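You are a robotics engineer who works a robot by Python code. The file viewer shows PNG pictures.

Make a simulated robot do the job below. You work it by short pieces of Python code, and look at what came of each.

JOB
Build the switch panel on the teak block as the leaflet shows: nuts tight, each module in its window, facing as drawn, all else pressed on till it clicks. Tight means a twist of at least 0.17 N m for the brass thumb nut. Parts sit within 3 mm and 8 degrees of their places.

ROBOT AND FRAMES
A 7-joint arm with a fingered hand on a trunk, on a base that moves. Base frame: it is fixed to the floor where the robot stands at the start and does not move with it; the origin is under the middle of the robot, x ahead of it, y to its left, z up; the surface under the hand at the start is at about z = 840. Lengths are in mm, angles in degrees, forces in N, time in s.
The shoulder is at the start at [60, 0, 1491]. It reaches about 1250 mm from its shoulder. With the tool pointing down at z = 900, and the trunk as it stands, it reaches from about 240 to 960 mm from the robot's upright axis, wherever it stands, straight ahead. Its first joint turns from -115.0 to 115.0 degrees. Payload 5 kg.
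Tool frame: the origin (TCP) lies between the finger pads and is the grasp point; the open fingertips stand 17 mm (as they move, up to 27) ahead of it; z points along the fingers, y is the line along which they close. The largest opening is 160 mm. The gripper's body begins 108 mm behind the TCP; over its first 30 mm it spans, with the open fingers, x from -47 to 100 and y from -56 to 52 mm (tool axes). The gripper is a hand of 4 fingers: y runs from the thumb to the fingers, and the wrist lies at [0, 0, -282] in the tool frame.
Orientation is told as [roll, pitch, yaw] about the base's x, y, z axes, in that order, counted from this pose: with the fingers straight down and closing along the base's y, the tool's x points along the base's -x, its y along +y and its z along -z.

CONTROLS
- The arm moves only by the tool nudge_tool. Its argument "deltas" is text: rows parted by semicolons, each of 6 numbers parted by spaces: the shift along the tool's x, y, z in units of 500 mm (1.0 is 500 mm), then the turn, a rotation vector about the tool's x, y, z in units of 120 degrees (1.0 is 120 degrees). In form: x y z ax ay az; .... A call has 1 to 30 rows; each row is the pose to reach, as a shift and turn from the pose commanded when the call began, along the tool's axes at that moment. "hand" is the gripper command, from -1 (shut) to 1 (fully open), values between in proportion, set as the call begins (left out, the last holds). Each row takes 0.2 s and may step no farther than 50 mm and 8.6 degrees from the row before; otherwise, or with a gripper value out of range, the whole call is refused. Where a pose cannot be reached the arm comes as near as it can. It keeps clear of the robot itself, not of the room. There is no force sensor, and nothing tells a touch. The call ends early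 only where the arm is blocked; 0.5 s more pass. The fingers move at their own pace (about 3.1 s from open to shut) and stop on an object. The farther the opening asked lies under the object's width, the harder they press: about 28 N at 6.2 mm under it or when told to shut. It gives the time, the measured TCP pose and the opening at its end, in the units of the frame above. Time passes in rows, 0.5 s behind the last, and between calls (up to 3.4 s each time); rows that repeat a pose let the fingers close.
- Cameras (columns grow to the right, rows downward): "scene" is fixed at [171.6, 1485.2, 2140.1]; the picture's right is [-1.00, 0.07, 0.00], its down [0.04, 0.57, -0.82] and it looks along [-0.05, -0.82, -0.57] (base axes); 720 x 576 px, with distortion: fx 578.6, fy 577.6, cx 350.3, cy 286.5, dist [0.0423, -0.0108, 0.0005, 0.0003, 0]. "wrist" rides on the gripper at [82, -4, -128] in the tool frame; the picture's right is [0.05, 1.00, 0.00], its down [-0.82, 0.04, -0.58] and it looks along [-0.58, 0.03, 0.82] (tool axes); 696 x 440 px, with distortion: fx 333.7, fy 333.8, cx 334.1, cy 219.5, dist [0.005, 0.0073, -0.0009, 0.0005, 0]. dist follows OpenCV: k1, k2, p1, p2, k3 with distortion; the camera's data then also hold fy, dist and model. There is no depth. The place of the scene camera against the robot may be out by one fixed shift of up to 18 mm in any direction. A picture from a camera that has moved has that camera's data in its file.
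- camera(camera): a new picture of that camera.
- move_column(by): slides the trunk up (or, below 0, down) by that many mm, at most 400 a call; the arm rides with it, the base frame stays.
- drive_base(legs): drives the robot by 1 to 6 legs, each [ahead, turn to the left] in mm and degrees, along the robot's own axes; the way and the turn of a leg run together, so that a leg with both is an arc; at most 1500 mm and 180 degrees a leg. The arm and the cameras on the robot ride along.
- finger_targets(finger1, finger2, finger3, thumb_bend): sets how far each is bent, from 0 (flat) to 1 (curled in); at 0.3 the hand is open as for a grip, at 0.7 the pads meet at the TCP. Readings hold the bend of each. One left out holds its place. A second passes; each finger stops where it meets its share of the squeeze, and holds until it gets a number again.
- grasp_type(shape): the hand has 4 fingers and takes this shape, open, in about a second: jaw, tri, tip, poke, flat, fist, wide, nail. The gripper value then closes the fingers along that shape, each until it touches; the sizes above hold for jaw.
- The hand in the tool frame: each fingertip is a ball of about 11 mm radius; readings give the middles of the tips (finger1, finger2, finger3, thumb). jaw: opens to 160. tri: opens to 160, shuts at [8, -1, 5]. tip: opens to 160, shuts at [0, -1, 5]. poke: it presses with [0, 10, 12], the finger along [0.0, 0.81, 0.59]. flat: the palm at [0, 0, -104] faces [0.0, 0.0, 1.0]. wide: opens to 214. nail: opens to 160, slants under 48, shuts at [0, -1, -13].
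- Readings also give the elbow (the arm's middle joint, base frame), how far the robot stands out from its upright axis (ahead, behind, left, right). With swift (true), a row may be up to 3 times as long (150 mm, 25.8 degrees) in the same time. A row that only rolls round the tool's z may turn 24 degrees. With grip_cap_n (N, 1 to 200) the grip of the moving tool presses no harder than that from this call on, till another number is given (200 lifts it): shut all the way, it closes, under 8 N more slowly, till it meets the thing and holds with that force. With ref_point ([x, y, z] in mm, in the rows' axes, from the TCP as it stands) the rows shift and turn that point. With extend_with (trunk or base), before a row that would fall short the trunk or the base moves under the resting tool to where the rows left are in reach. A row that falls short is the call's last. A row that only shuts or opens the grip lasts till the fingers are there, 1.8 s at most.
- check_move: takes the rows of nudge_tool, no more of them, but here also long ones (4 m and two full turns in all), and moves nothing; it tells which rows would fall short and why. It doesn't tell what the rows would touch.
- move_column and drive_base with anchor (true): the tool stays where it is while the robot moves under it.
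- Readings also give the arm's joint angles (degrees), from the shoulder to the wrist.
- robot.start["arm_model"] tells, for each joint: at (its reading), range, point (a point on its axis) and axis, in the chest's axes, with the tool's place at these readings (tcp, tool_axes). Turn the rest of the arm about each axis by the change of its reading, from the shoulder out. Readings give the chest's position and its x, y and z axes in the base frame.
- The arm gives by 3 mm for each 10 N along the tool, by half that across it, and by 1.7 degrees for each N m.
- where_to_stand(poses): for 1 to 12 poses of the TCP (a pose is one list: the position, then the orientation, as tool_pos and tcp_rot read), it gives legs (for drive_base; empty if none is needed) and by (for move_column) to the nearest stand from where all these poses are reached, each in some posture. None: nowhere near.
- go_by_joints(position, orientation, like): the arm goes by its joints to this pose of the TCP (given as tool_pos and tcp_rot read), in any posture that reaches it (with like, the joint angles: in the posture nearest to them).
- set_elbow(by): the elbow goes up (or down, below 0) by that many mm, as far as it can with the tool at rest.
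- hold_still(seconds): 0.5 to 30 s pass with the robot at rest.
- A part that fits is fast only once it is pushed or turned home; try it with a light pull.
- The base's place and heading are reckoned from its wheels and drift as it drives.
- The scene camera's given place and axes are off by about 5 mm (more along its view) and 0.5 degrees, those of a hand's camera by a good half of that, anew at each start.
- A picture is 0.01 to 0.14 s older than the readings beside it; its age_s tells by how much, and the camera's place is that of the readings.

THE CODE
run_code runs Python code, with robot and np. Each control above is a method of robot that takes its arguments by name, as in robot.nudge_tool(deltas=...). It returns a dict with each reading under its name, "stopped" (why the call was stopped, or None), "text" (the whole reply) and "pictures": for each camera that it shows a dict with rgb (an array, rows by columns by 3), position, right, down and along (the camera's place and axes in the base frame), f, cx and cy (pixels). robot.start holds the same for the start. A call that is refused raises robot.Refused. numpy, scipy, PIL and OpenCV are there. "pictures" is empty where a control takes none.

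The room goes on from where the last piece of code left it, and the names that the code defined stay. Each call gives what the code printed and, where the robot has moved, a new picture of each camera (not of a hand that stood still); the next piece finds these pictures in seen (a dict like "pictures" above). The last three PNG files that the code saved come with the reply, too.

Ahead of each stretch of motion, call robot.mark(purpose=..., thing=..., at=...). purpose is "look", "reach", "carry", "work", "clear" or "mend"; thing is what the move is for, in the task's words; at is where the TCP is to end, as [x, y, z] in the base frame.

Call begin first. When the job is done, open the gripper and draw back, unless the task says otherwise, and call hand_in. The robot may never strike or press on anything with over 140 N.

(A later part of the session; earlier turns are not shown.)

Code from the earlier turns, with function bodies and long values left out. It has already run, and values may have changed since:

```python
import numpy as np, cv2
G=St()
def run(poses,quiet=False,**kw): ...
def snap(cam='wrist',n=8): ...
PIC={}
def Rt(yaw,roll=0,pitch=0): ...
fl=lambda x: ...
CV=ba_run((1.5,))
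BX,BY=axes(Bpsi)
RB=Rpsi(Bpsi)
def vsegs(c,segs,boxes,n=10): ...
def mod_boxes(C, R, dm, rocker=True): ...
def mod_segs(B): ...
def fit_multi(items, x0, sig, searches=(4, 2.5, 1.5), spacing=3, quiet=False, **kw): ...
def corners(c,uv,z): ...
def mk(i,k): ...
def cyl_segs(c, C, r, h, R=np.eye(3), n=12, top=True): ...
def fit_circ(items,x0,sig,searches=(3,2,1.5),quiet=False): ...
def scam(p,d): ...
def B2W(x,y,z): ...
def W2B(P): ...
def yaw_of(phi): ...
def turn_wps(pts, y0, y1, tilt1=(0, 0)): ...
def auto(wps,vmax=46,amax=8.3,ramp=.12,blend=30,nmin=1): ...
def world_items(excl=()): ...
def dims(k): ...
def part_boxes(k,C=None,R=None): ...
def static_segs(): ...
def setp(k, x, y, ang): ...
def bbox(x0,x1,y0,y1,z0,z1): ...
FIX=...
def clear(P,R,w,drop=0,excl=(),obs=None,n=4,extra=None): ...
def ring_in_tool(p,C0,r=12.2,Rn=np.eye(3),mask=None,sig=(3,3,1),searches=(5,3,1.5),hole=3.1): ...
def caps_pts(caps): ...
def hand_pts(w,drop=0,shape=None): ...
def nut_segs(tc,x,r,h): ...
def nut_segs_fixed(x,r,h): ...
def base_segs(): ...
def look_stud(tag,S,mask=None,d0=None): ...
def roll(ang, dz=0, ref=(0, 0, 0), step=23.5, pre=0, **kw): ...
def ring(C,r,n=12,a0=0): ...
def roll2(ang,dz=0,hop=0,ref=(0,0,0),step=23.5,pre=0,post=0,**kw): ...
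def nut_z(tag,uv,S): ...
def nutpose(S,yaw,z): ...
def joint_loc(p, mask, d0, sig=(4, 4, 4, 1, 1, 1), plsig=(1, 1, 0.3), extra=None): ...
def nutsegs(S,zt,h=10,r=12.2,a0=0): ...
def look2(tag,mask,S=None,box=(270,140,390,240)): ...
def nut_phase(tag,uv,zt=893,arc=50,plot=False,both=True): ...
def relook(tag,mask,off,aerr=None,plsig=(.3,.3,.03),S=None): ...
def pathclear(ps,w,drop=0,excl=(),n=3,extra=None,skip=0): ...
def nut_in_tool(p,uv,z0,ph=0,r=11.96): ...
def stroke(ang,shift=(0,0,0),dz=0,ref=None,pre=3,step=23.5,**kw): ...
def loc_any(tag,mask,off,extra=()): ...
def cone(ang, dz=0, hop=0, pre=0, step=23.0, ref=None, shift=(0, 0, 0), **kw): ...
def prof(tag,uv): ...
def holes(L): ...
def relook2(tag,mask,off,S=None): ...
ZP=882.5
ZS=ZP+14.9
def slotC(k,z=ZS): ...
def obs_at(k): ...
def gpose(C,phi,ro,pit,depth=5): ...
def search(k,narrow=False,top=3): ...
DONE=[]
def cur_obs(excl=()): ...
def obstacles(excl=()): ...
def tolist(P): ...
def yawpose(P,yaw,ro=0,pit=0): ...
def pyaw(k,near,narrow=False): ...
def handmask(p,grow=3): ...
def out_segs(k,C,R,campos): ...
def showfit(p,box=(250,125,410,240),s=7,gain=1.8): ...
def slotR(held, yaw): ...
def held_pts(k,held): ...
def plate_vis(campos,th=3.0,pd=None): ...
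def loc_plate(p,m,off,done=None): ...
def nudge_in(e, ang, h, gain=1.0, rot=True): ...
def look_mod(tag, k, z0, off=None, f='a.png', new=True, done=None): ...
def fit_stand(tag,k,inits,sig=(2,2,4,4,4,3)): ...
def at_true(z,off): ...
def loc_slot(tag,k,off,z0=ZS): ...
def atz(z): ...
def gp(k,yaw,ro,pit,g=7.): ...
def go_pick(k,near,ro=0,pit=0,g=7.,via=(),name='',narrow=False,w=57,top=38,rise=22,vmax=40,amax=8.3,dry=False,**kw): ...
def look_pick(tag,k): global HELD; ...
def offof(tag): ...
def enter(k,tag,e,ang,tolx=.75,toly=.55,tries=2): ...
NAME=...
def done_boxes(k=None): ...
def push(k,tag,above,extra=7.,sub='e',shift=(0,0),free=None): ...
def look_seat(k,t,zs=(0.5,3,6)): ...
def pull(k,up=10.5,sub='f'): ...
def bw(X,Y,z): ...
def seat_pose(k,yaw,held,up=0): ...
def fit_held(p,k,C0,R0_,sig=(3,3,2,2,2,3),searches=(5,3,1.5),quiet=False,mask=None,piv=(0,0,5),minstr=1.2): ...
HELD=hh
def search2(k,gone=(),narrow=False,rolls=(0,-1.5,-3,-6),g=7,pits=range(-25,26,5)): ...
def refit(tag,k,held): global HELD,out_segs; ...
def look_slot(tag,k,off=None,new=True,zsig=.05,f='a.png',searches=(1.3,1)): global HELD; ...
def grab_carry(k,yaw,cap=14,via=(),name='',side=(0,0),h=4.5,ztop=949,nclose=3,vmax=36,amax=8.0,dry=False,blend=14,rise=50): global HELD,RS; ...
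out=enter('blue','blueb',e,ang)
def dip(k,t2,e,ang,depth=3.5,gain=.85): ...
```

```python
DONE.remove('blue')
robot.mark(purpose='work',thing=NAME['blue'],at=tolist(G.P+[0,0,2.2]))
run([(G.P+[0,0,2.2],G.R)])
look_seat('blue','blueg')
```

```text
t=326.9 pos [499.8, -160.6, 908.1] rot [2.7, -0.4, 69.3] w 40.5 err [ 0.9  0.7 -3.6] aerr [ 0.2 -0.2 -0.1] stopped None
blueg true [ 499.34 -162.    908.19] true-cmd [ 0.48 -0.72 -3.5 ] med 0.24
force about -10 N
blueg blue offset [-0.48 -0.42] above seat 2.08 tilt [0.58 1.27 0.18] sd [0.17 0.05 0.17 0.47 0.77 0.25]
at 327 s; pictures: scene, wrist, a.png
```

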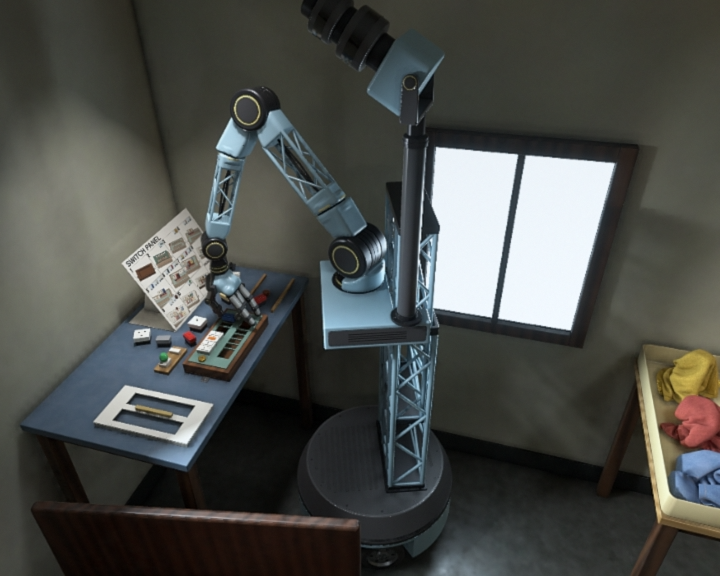

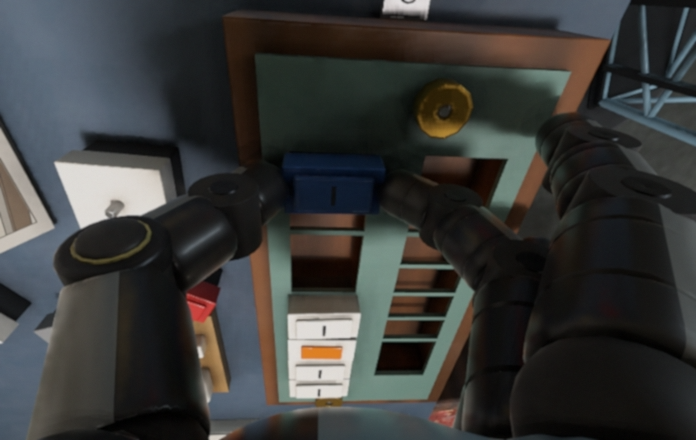

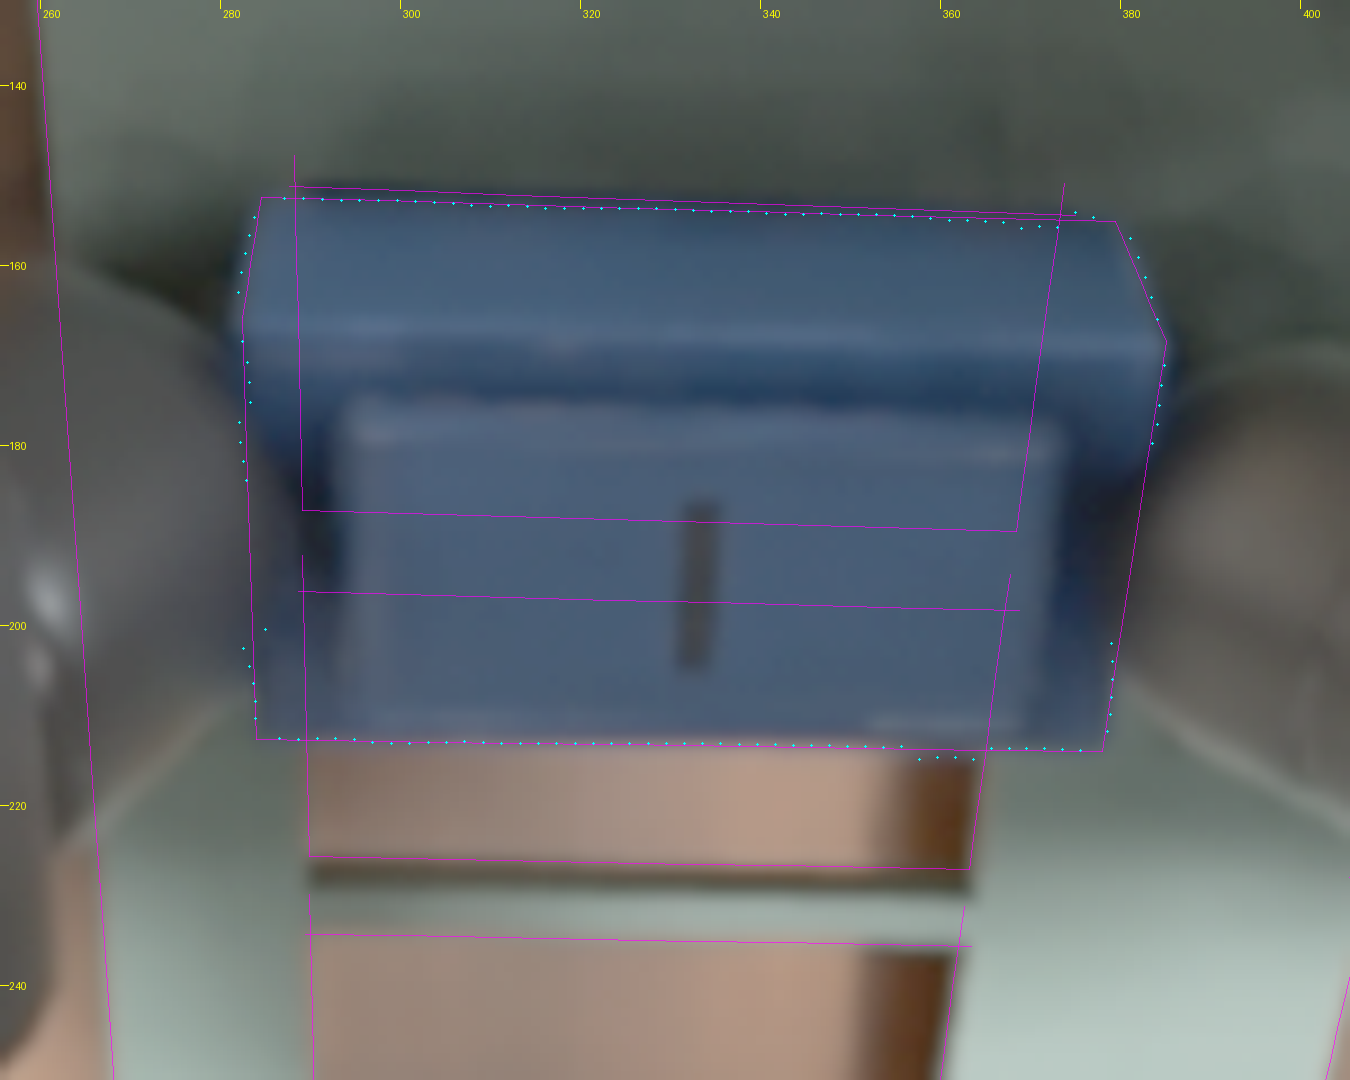

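```python
for t in CV:
    if t in PIC and 'cmd' in PIC[t] and 'T' in CV[t] and (t[:2] in('w1','w2','w3') or t[:4] in('oran','blue')):
        print(t,'true z %.2f'%CV[t]['T'][0][2],'true-cmd',offof(t),'tips',PIC[t]['tips'][[1,3],1:].ravel())
for t in('blueb','bluef','blueg'):
    fit_stand(t,'w3',[[0,0,ZS+z,0,0,0] for z in(0.5,2)],sig=(.6,1,4,2,1,1))
```

```text
w1c true z 920.89 true-cmd [ 0.57 -0.22 -1.63] tips [ 29.3   6.5 -33.9   3.6]
w1d true z 918.41 true-cmd [ 0.08 -0.74 -1.76] tips [ 29.3   6.5 -33.9   3.6]
w1e true z 915.00 true-cmd [ 0.05 -1.86 -0.67] tips [ 29.3   6.5 -33.9   3.6]
w1f true z 908.46 true-cmd [ 0.66 -1.54  0.79] tips [ 29.3   6.5 -32.9   3.7]
w1g true z 937.22 true-cmd [ 0.48 -1.24 -0.78] tips [ 38.1   8.  -40.7   4.4]
w1h true z 920.32 true-cmd [ 1.04 -1.11  2.42] tips [ 13.    5.3 -15.8   3.7]
w1i true z 919.85 true-cmd [ 0.85 -1.06  7.95] tips [ 11.1   5.4 -16.9   5.4]
w1j true z 903.22 true-cmd [ 0.19 -0.43 -0.88] tips [ 37.7   7.3 -39.2   3.5]
w1k true z 904.39 true-cmd [ 0.62 -1.06 -4.21] tips [ 29.8   7.5 -33.4   4.2]
w2b true z 929.40 true-cmd [ 0.02 -0.33 -0.  ] tips [ 29.9   6.4 -33.5   4.4]
w2c true z 924.31 true-cmd [ 0.47 -0.4  -0.9 ] tips [ 29.9   6.4 -33.5   4.4]
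w2d true z 920.26 true-cmd [ 0.41 -1.12 -0.45] tips [ 29.9   6.4 -33.5   4.4]
w2e true z 902.96 true-cmd [ 0.81 -0.65  4.85] tips [ 29.9   6.4 -32.6   2.7]
w2f true z 905.15 true-cmd [ 0.62 -0.97 -3.46] tips [ 29.9   6.4 -33.5   3.8]
orangeb true z 928.08 true-cmd [-0.91 -0.42 -1.32] tips [ 29.9   6.1 -31.5   4.3]
orangec true z 924.77 true-cmd [-0.83 -0.88 -1.81] tips [ 29.9   6.1 -31.5   4.3]
oranged true z 920.26 true-cmd [-0.49 -0.28 -1.82] tips [ 29.9   6.1 -31.5   4.3]
orangee true z 902.76 true-cmd [-0.74 -0.45  3.47] tips [ 29.9   6.1 -32.5   2.9]
orangef true z 905.63 true-cmd [-0.58 -0.54 -4.16] tips [ 29.9   6.1 -32.8   4.4]
w3b true z 927.75 true-cmd [ 0.02 -0.3  -1.56] tips [ 30.2   5.9 -34.1   4.2]
w3c true z 926.92 true-cmd [ 0.33  0.06 -0.97] tips [ 30.2   5.9 -34.1   4.2]
w3d true z 922.96 true-cmd [-0.53 -0.15 -0.43] tips [ 30.2   5.9 -34.1   4.2]
w3e true z 903.56 true-cmd [-0.25 -0.04  4.47] tips [ 30.2   5.9 -33.5   2.9]
w3f true z 906.46 true-cmd [-0.35 -0.28 -3.63] tips [ 30.2   5.9 -32.6   3.4]
blueb true z 927.32 true-cmd [-0.45 -1.35 -2.07] tips [ 31.6   6.3 -32.7   4.1]
bluec true z 927.16 true-cmd [ 1.03 -1.3  -0.73] tips [ 31.6   6.3 -32.7   4.1]
blued true z 922.00 true-cmd [ 0.54 -1.   -0.09] tips [ 31.6   6.3 -32.7   4.1]
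bluee true z 903.00 true-cmd [ 0.71 -1.16  4.51] tips [ 31.6   6.3 -32.7   4.1]
bluef true z 906.50 true-cmd [ 0.48 -0.92 -2.99] tips [ 31.6   6.3 -32.7   4. ]
blueg true z 908.19 true-cmd [ 0.48 -0.72 -3.5 ] tips [ 31.6   6.3 -32.7   4. ]
blueb w3 offset [-0.75 -0.31] above seat 0.50 tilt [ 0.75 -0.66  0.74] sd [0.3  0.06 0.3  0.45 0.53 0.43]
bluef w3 offset [-0.11 -0.27] above seat 1.15 tilt [0.65 0.27 0.67] sd [0.29 0.05 0.25 0.37 0.43 0.39]
blueg w3 offset [ 0.78 -0.11] above seat 1.04 tilt [ 0.4   3.14 -0.24] sd [0.3  0.06 0.27 0.4  0.54 0.41]
at 327 s; pictures: a.png
```

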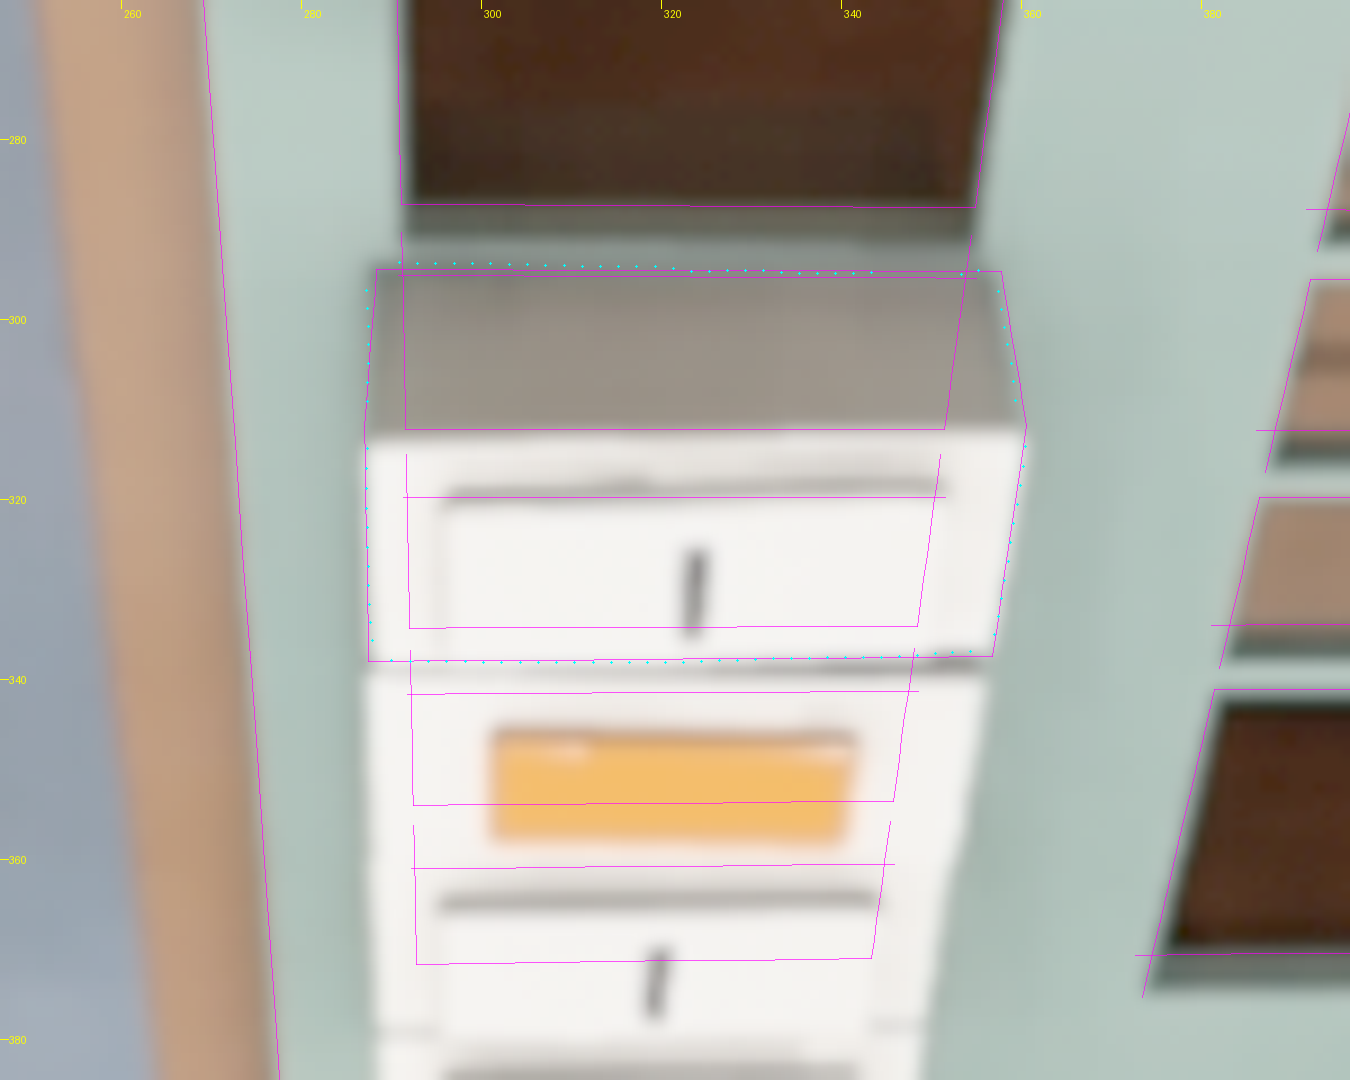

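```python
robot.mark(purpose='mend',thing=NAME['blue'],at=tolist(G.P+[0,0,18]))
Ps=G.P.copy()
run([(Ps+[0,0,z],G.R) for z in(3,8,13,17)])
c,e,ang=look_slot('blueh','blue',off=G.off,searches=(2,1.3,1),zsig=.5)
```

```text
t=328.1 pos [499.7, -161.0, 925.9] rot [2.5, -0.4, 69.2] w 40.5 err [ 0.8  0.3 -2.8] aerr [ 0.1 -0.4 -0.2] stopped None
blueh held [-0.81  1.25  7.57] (0.17) | bottom vs window [0.08 0.29 2.44] tilt [0.63 0.07 0.06] | true-cmd [ 0.78 -1.11 -1.36] med 0.19 n 433
at 328 s; pictures: scene, wrist, a.png
```

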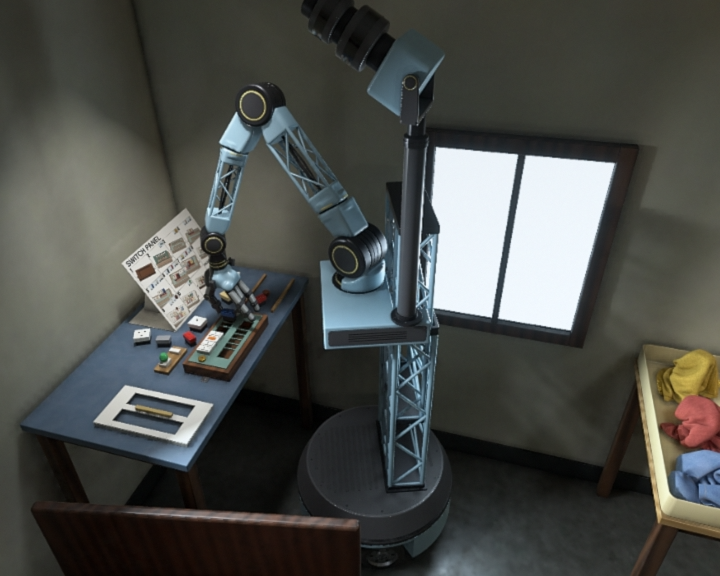

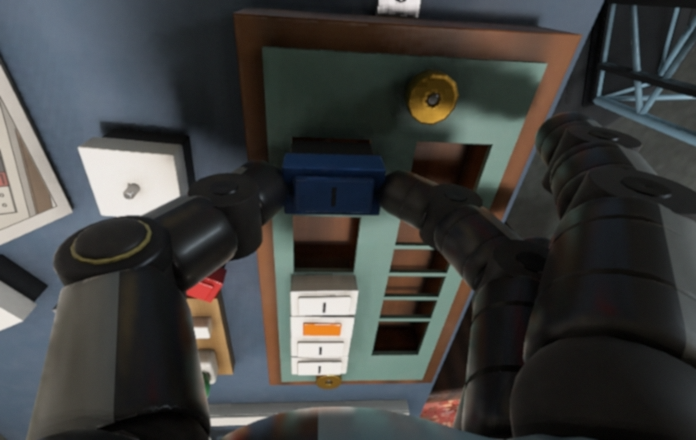

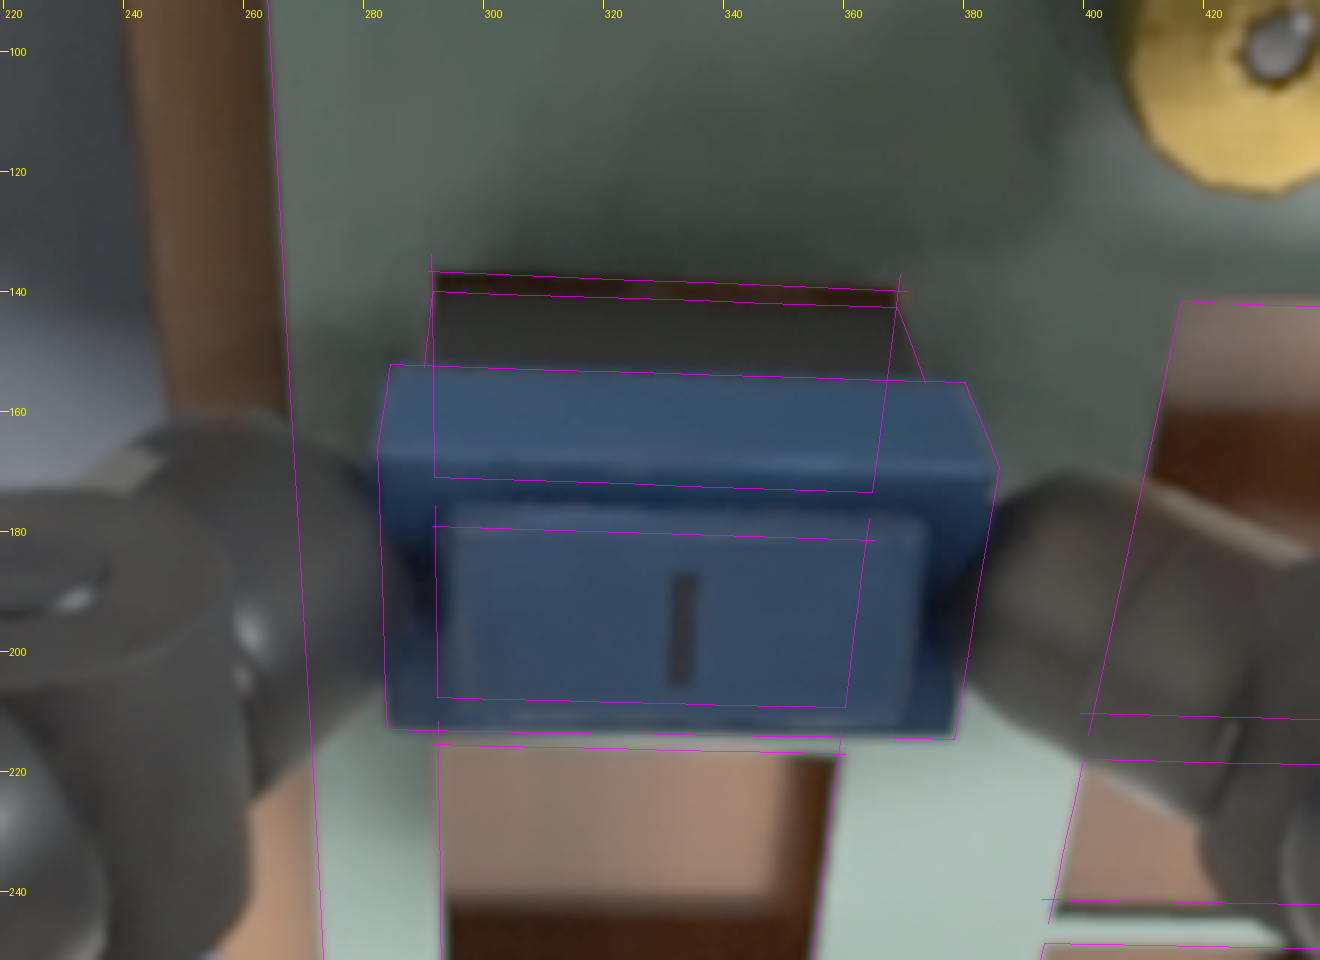

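```python
robot.mark(purpose='work',thing=NAME['blue'],at=tolist(G.P-[0,0,22]))
Ps=G.P-.2*BY
run([(Ps-[0,0,z],G.R) for z in(2,5,10,15,20.5)])
G.free=-.4
look_seat('blue','bluei',zs=(2,4,6))
```

```text
t=329.4 pos [498.9, -160.8, 910.1] rot [2.4, -0.5, 69.4] w 41.0 err [0.2 0.4 1.9] aerr [ 0.2 -0.5  0. ] stopped None
bluei true [ 499.45 -162.39  909.27] true-cmd [ 0.78 -1.18  1.08] med 0.21
force about 5 N
bluei blue offset [-0.03 -0.08] above seat 4.95 tilt [0.05 0.2  0.12] sd [0.16 0.06 0.16 0.45 0.8  0.24]
at 329 s; pictures: scene, wrist, a.png
```

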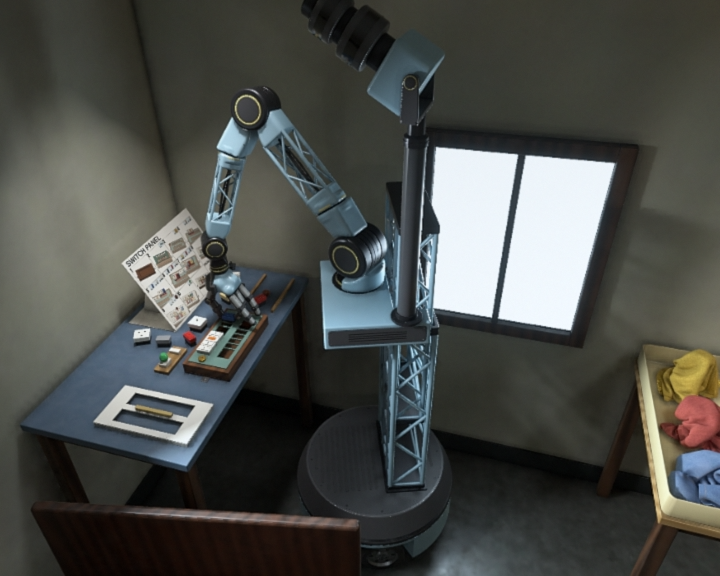

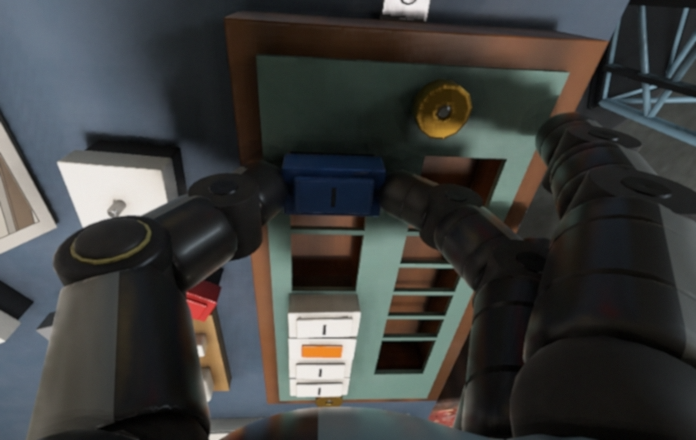

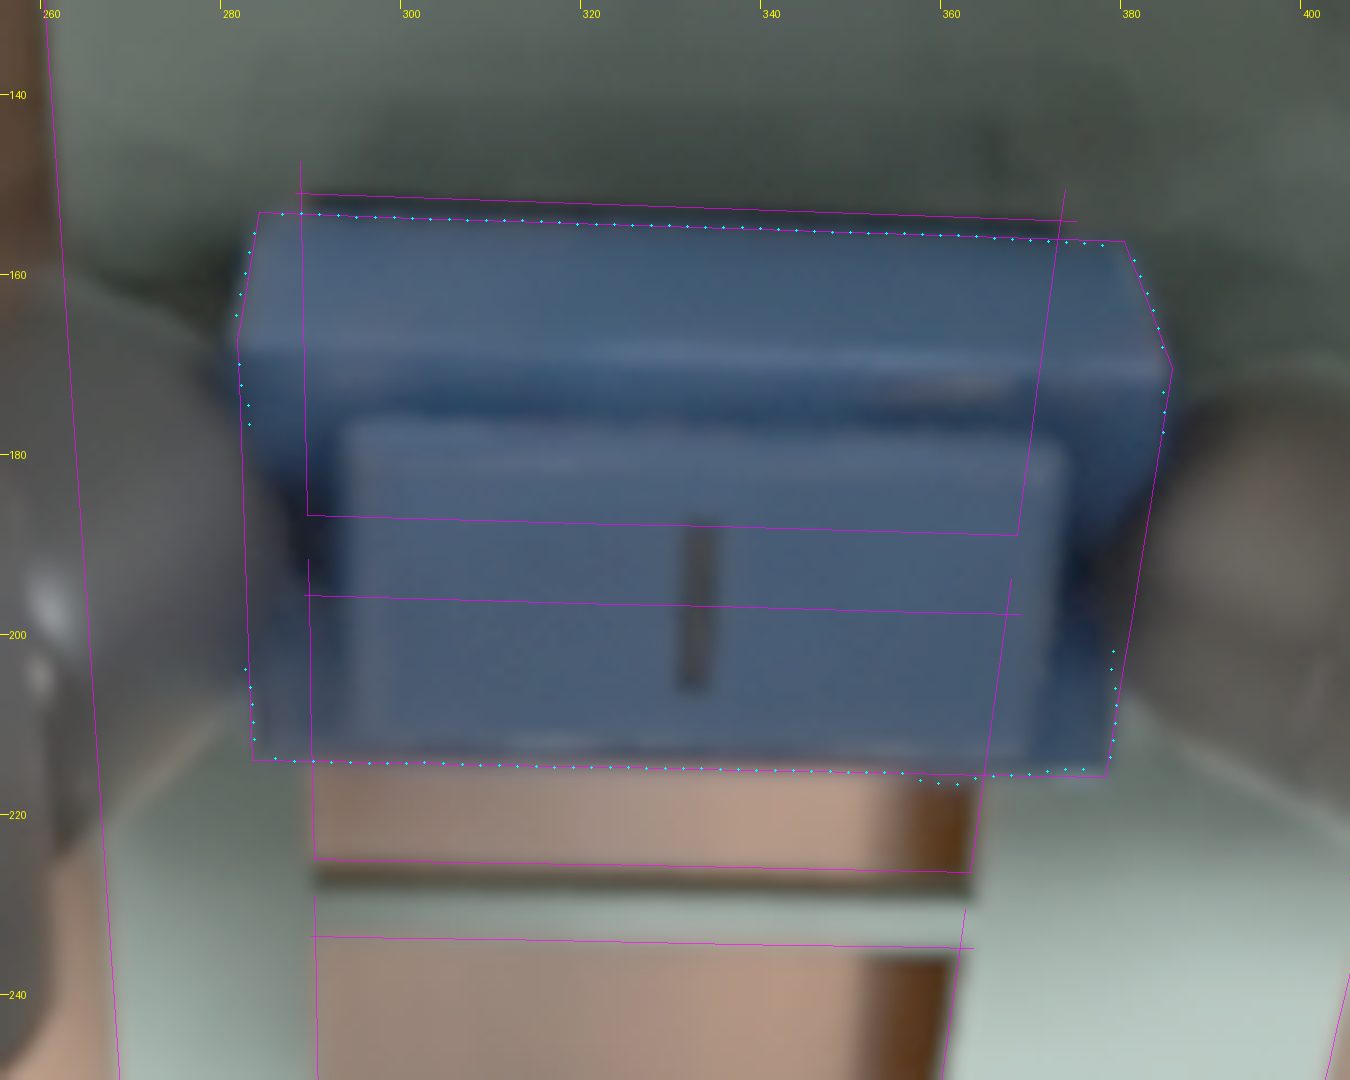

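```python
Ps=G.P.copy()
run([(Ps-[0,0,z],G.R) for z in(2,6,10,13,15.5,17.5)],hand=-1,grip_cap_n=24)
print(G.last['fingertips'])
look_seat('blue','bluej')
```

```text
t=330.7 pos [500.5, -160.5, 900.2] rot [2.4, -0.4, 69.3] w 44.2 err [1.8 0.7 9.5] aerr [ 0.1 -0.5 -0.1] stopped None
[[29.9, 94.1, 4.2], [0.0, 32.2, 5.4], [-29.6, 105.4, -0.1], [-0.4, -30.0, 2.2]]
bluej true [ 500.42 -162.64  900.98] true-cmd [ 1.75 -1.43 10.29] med 0.26
force about 36 N
bluej blue offset [ 0.08 -0.51] above seat -0.35 tilt [0.44 0.54 0.23] sd [0.15 0.05 0.15 0.42 0.78 0.23]
at 331 s; pictures: scene, wrist, a.png
```

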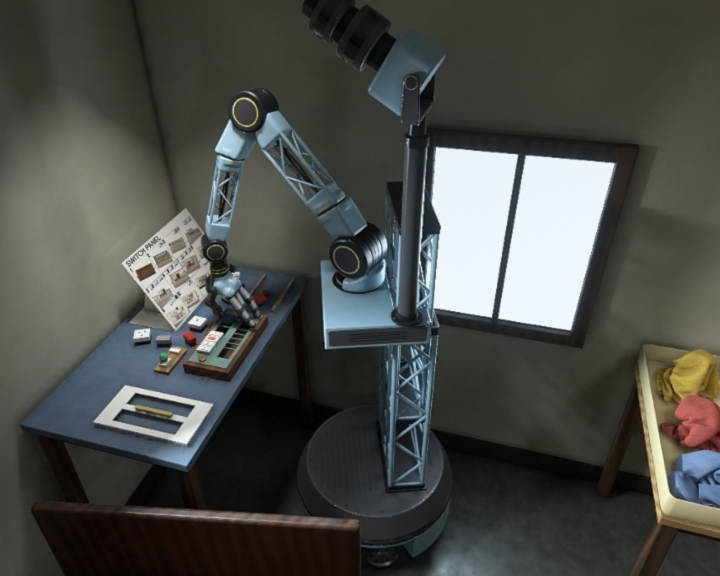

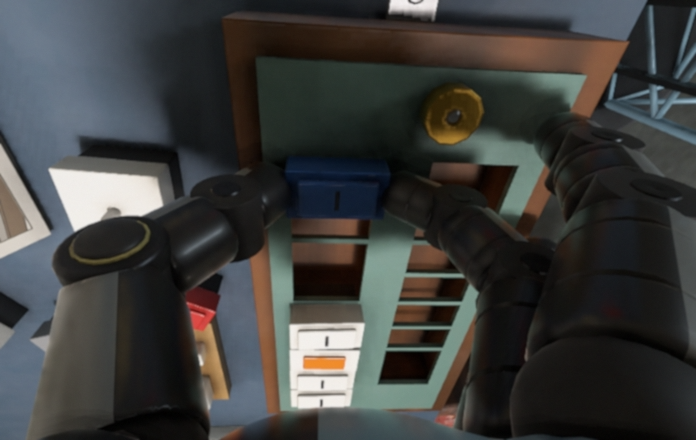

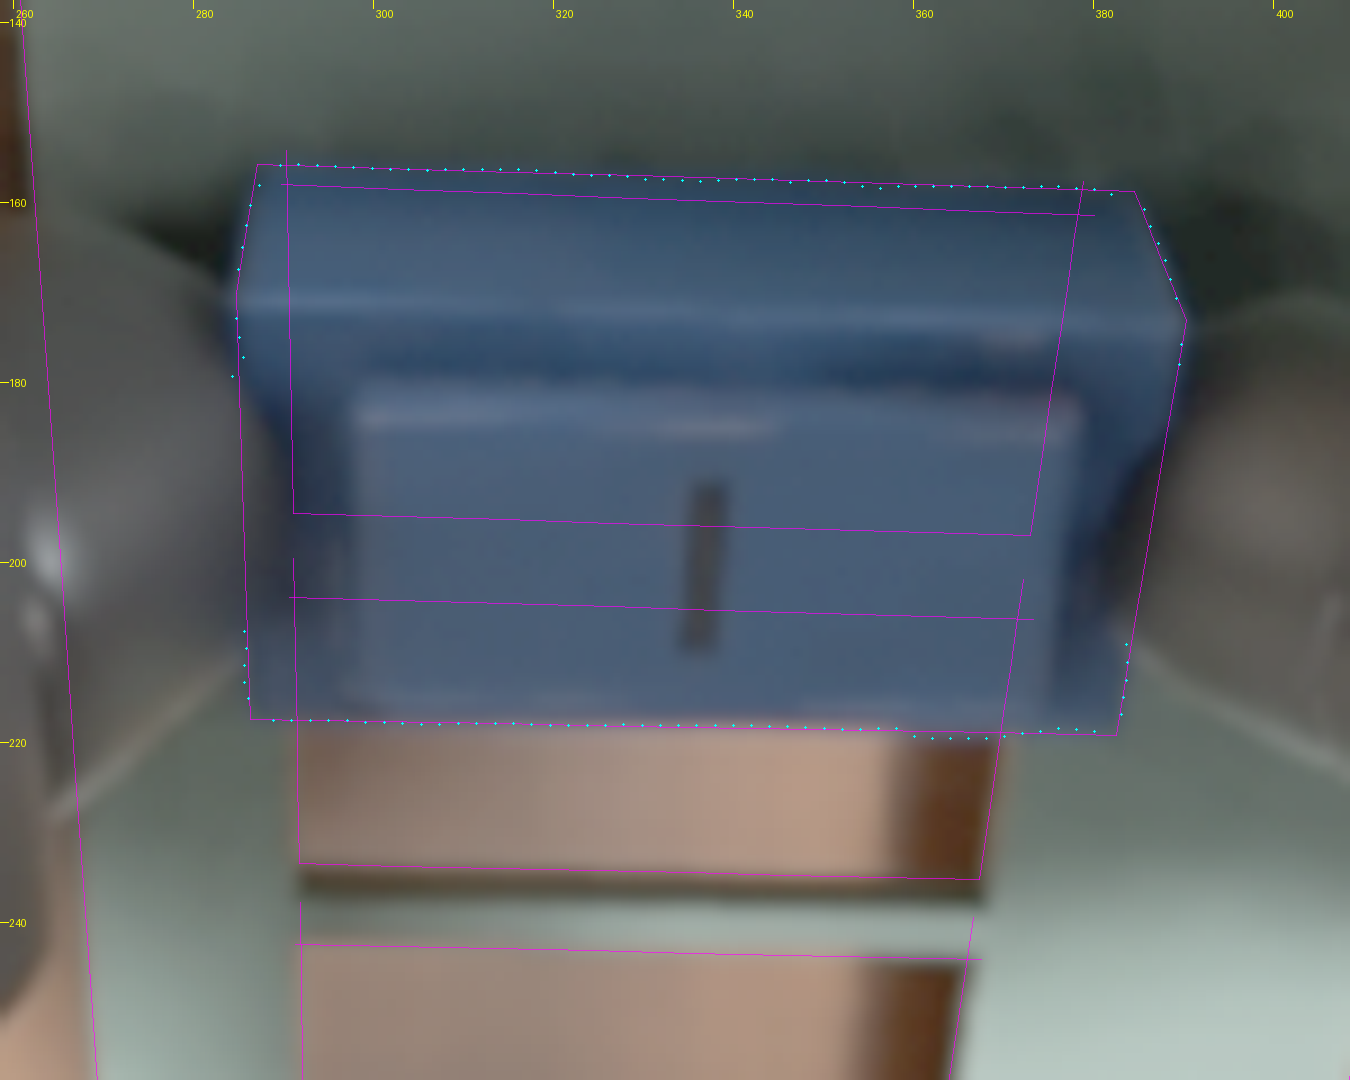

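```python
robot.mark(purpose='work',thing=NAME['blue'],at=tolist(np.r_[G.P[:2],906]))
G.free=-1.36
run([(np.r_[G.P[:2],z],G.R) for z in(897,903,906.5,908)]); look_seat('blue','bluek')
run([(np.r_[G.P[:2],910.3],G.R)]); look_seat('blue','bluel')
```

```text
t=331.7 pos [498.2, -160.7, 904.8] rot [2.5, -0.3, 69.2] w 41.8 err [-0.5  0.5 -3.2] aerr [ 0.  -0.4 -0.2] stopped None
bluek true [ 499.22 -162.24  903.8 ] true-cmd [ 0.55 -1.03 -4.2 ] med 0.27
force about -9 N
bluek blue offset [-0.05 -0.6 ] above seat -0.64 tilt [1.01 0.76 0.06] sd [0.17 0.06 0.17 0.47 0.78 0.25]
t=332.4 pos [499.4, -160.8, 905.9] rot [2.5, -0.2, 69.1] w 41.2 err [ 0.7  0.4 -4.4] aerr [-0.1 -0.3 -0.3] stopped None
bluel true [ 499.1  -162.37  906.54] true-cmd [ 0.43 -1.16 -3.76] med 0.24
force about -8 N
bluel blue offset [-0.01 -0.5 ] above seat 1.75 tilt [0.84 0.77 0.34] sd [0.17 0.06 0.17 0.47 0.79 0.25]
at 332 s; pictures: scene, wrist, a.png
```

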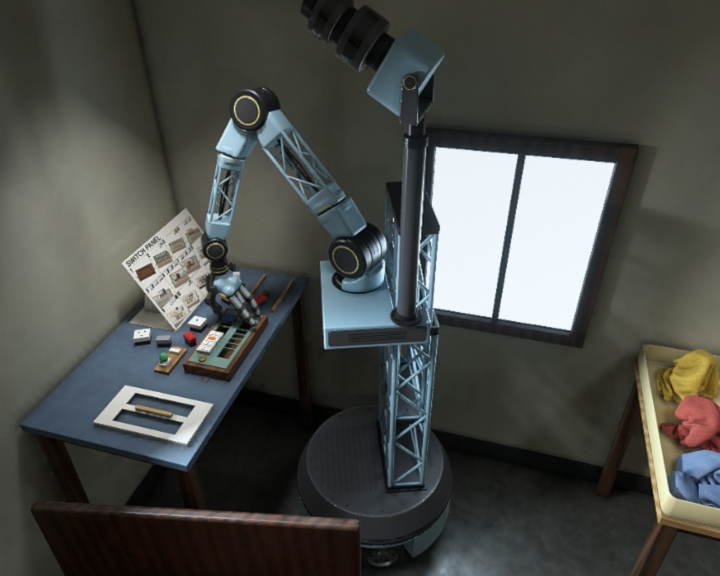

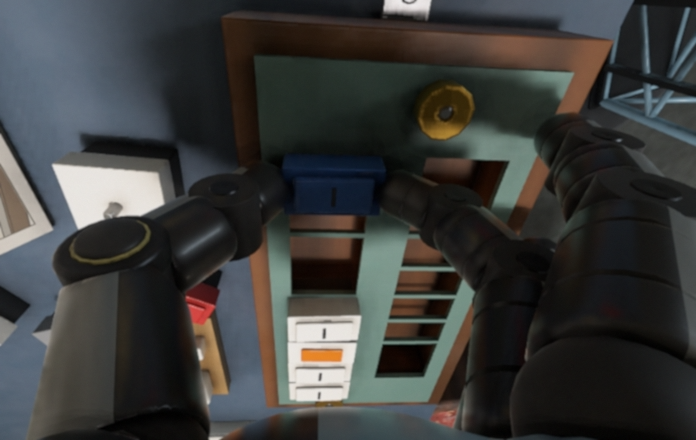

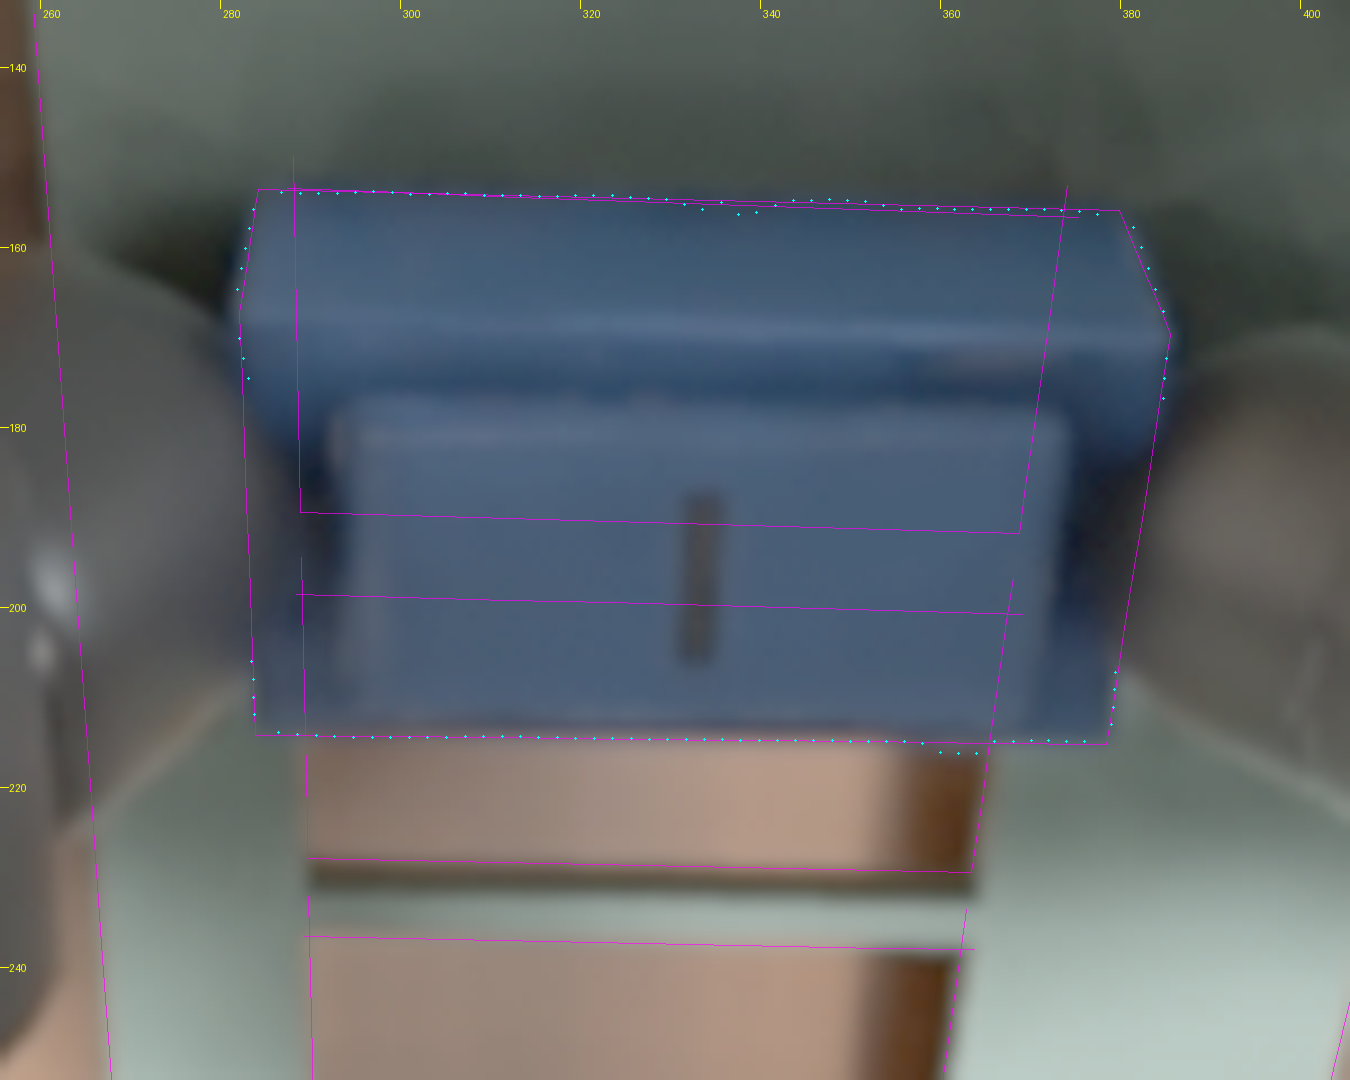

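```python
robot.mark(purpose='work',thing=NAME['blue'],at=tolist(np.r_[G.P[:2],903]))
run([(np.r_[G.P[:2],z],G.R) for z in(905,900,896.5,895.5,900,904,905.6)]); G.free=-1.36
look_seat('blue','bluem')
```

```text
t=333.8 pos [499.4, -160.6, 902.4] rot [2.6, -0.4, 69.3] w 41.8 err [ 0.7  0.6 -3.2] aerr [ 0.2 -0.3 -0.1] stopped None
bluem true [ 499.68 -161.72  902.67] true-cmd [ 1.   -0.51 -2.93] med 0.21
force about -5 N
bluem blue offset [-0.71 -0.53] above seat -1.33 tilt [ 0.86  0.71 -0.01] sd [0.16 0.05 0.16 0.44 0.78 0.23]
at 334 s; pictures: scene, wrist, a.png
```

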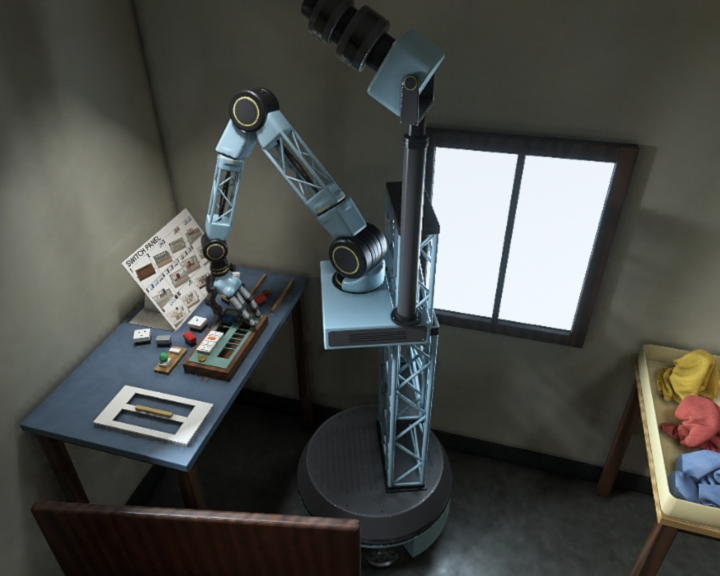

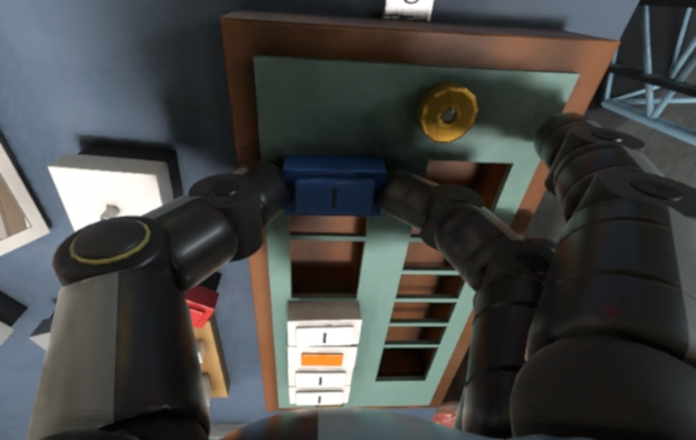

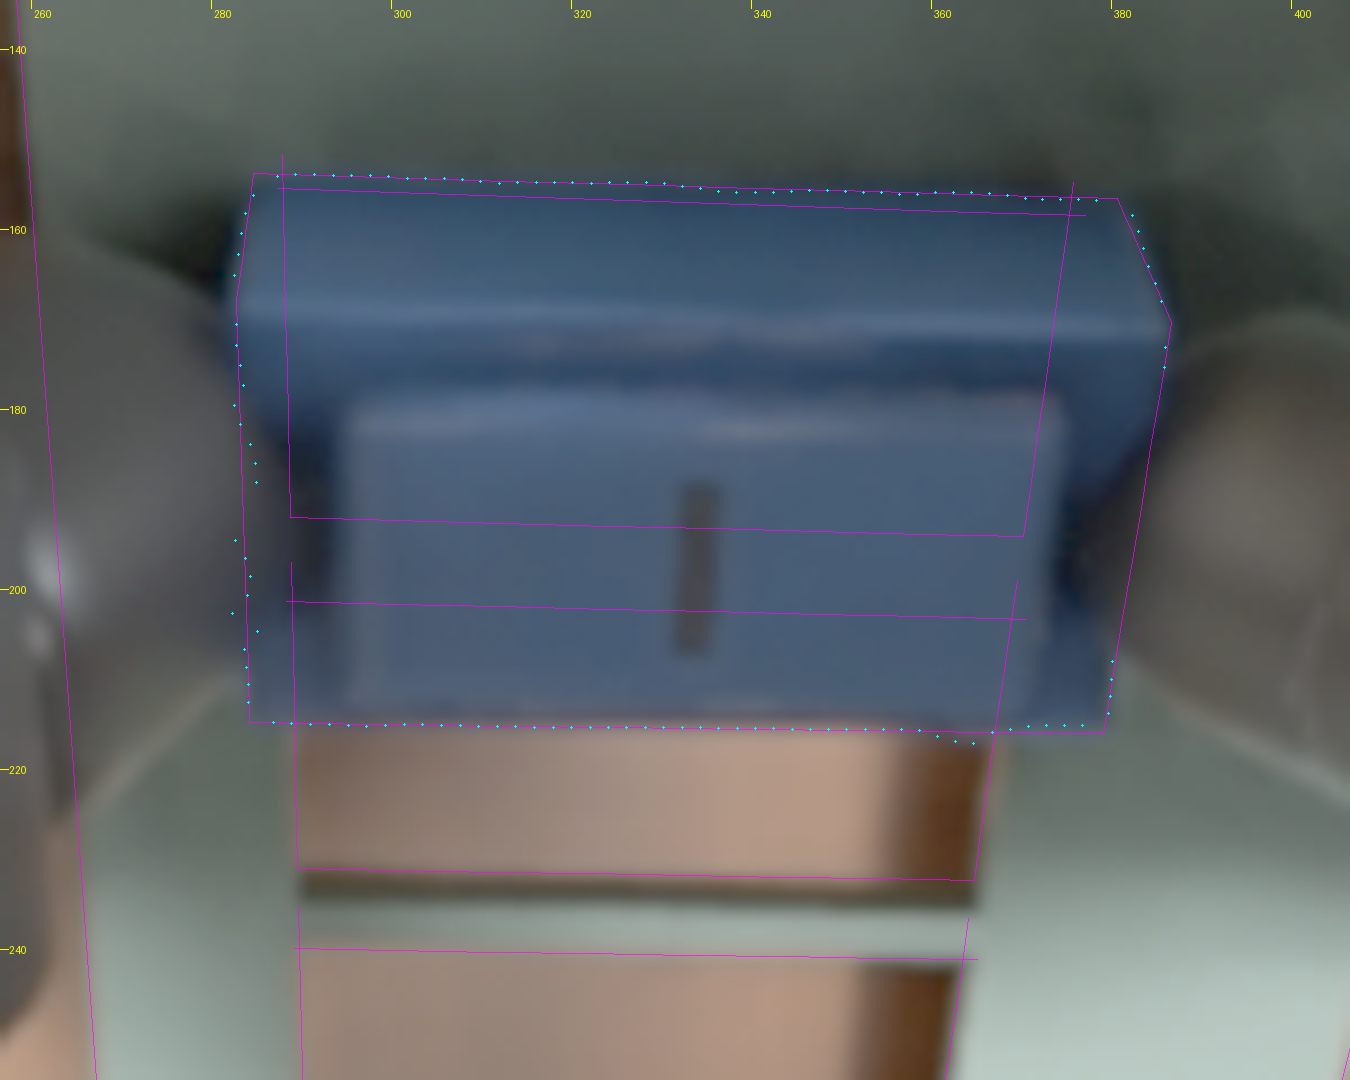

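```python
DONE.append('blue')
via=[(bw(105,40,948),Rt(70,-1,0)),(bw(345,138,935),Rt(91,0,5))]
p=go_pick('w4',93,0,5,name=NAME['w4'],via=via,w=58,top=30,vmax=36)
```

```text
yaw 92.58703173803534 14 [(6.0, 'w4', 'f2', 13), (13.2, 'wallR', 'idle', 12), (20.2, 'leaflet', 'th', 13), (25.3, 'table', 'th', 13), (26.0, 'blue', 'f2', 2)] True
clock: 337.8
tool_pos: [505.9, -431.7, 932.0]
tcp_rot: [0.2, 4.7, 90.2]
gripper_width: 58.8
shape: tip
bend: [0.01, 0.56, 0.02, 0.55]
fingertips: [[29.3, 124.0, -14.6], [-0.5, 39.0, 5.6], [-29.7, 124.5, -15.3], [0.0, -40.8, 4.0]]
joint angles: [77.3, 50.3, 45.8, 112.4, -62.0, 42.9, -172.8]
elbow: [179.2, -386.6, 1533.1]
joints allow a turn about the tool's z of: [360.0, 0.0]
trunk travel left (down, up): [-597.0, 393.0]
robot x, y, heading: [-0.6, -2.7, -0.3]
stands out: [599.0, 310.0, 350.0, 524.0]
chest position: [-0.5, 1.1, 1241.6]
chest axes: [[1.0, -0.003, -0.0009], [0.003, 1.0, -0.0008], [0.0009, 0.0008, 1.0]]
stopped in row 13: the arm was blocked; the commanded pose is now the measured one
t=337.8 pos [505.9, -431.7, 932.0] rot [0.2, 4.7, 90.2] w 58.8 err [0. 0. 0.] aerr [0. 0. 0.] stopped stopped in row 13: the arm was blocked; the commanded pose is now the measured one
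w4 in tool [33.16 -7.75 61.17] err [1.13 0.17 1.57] dyaw -0.2 med 0.12 | top vs pinch (world) [  7.38 -37.33 -53.31]
at 338 s; pictures: scene, wrist, a.png
```

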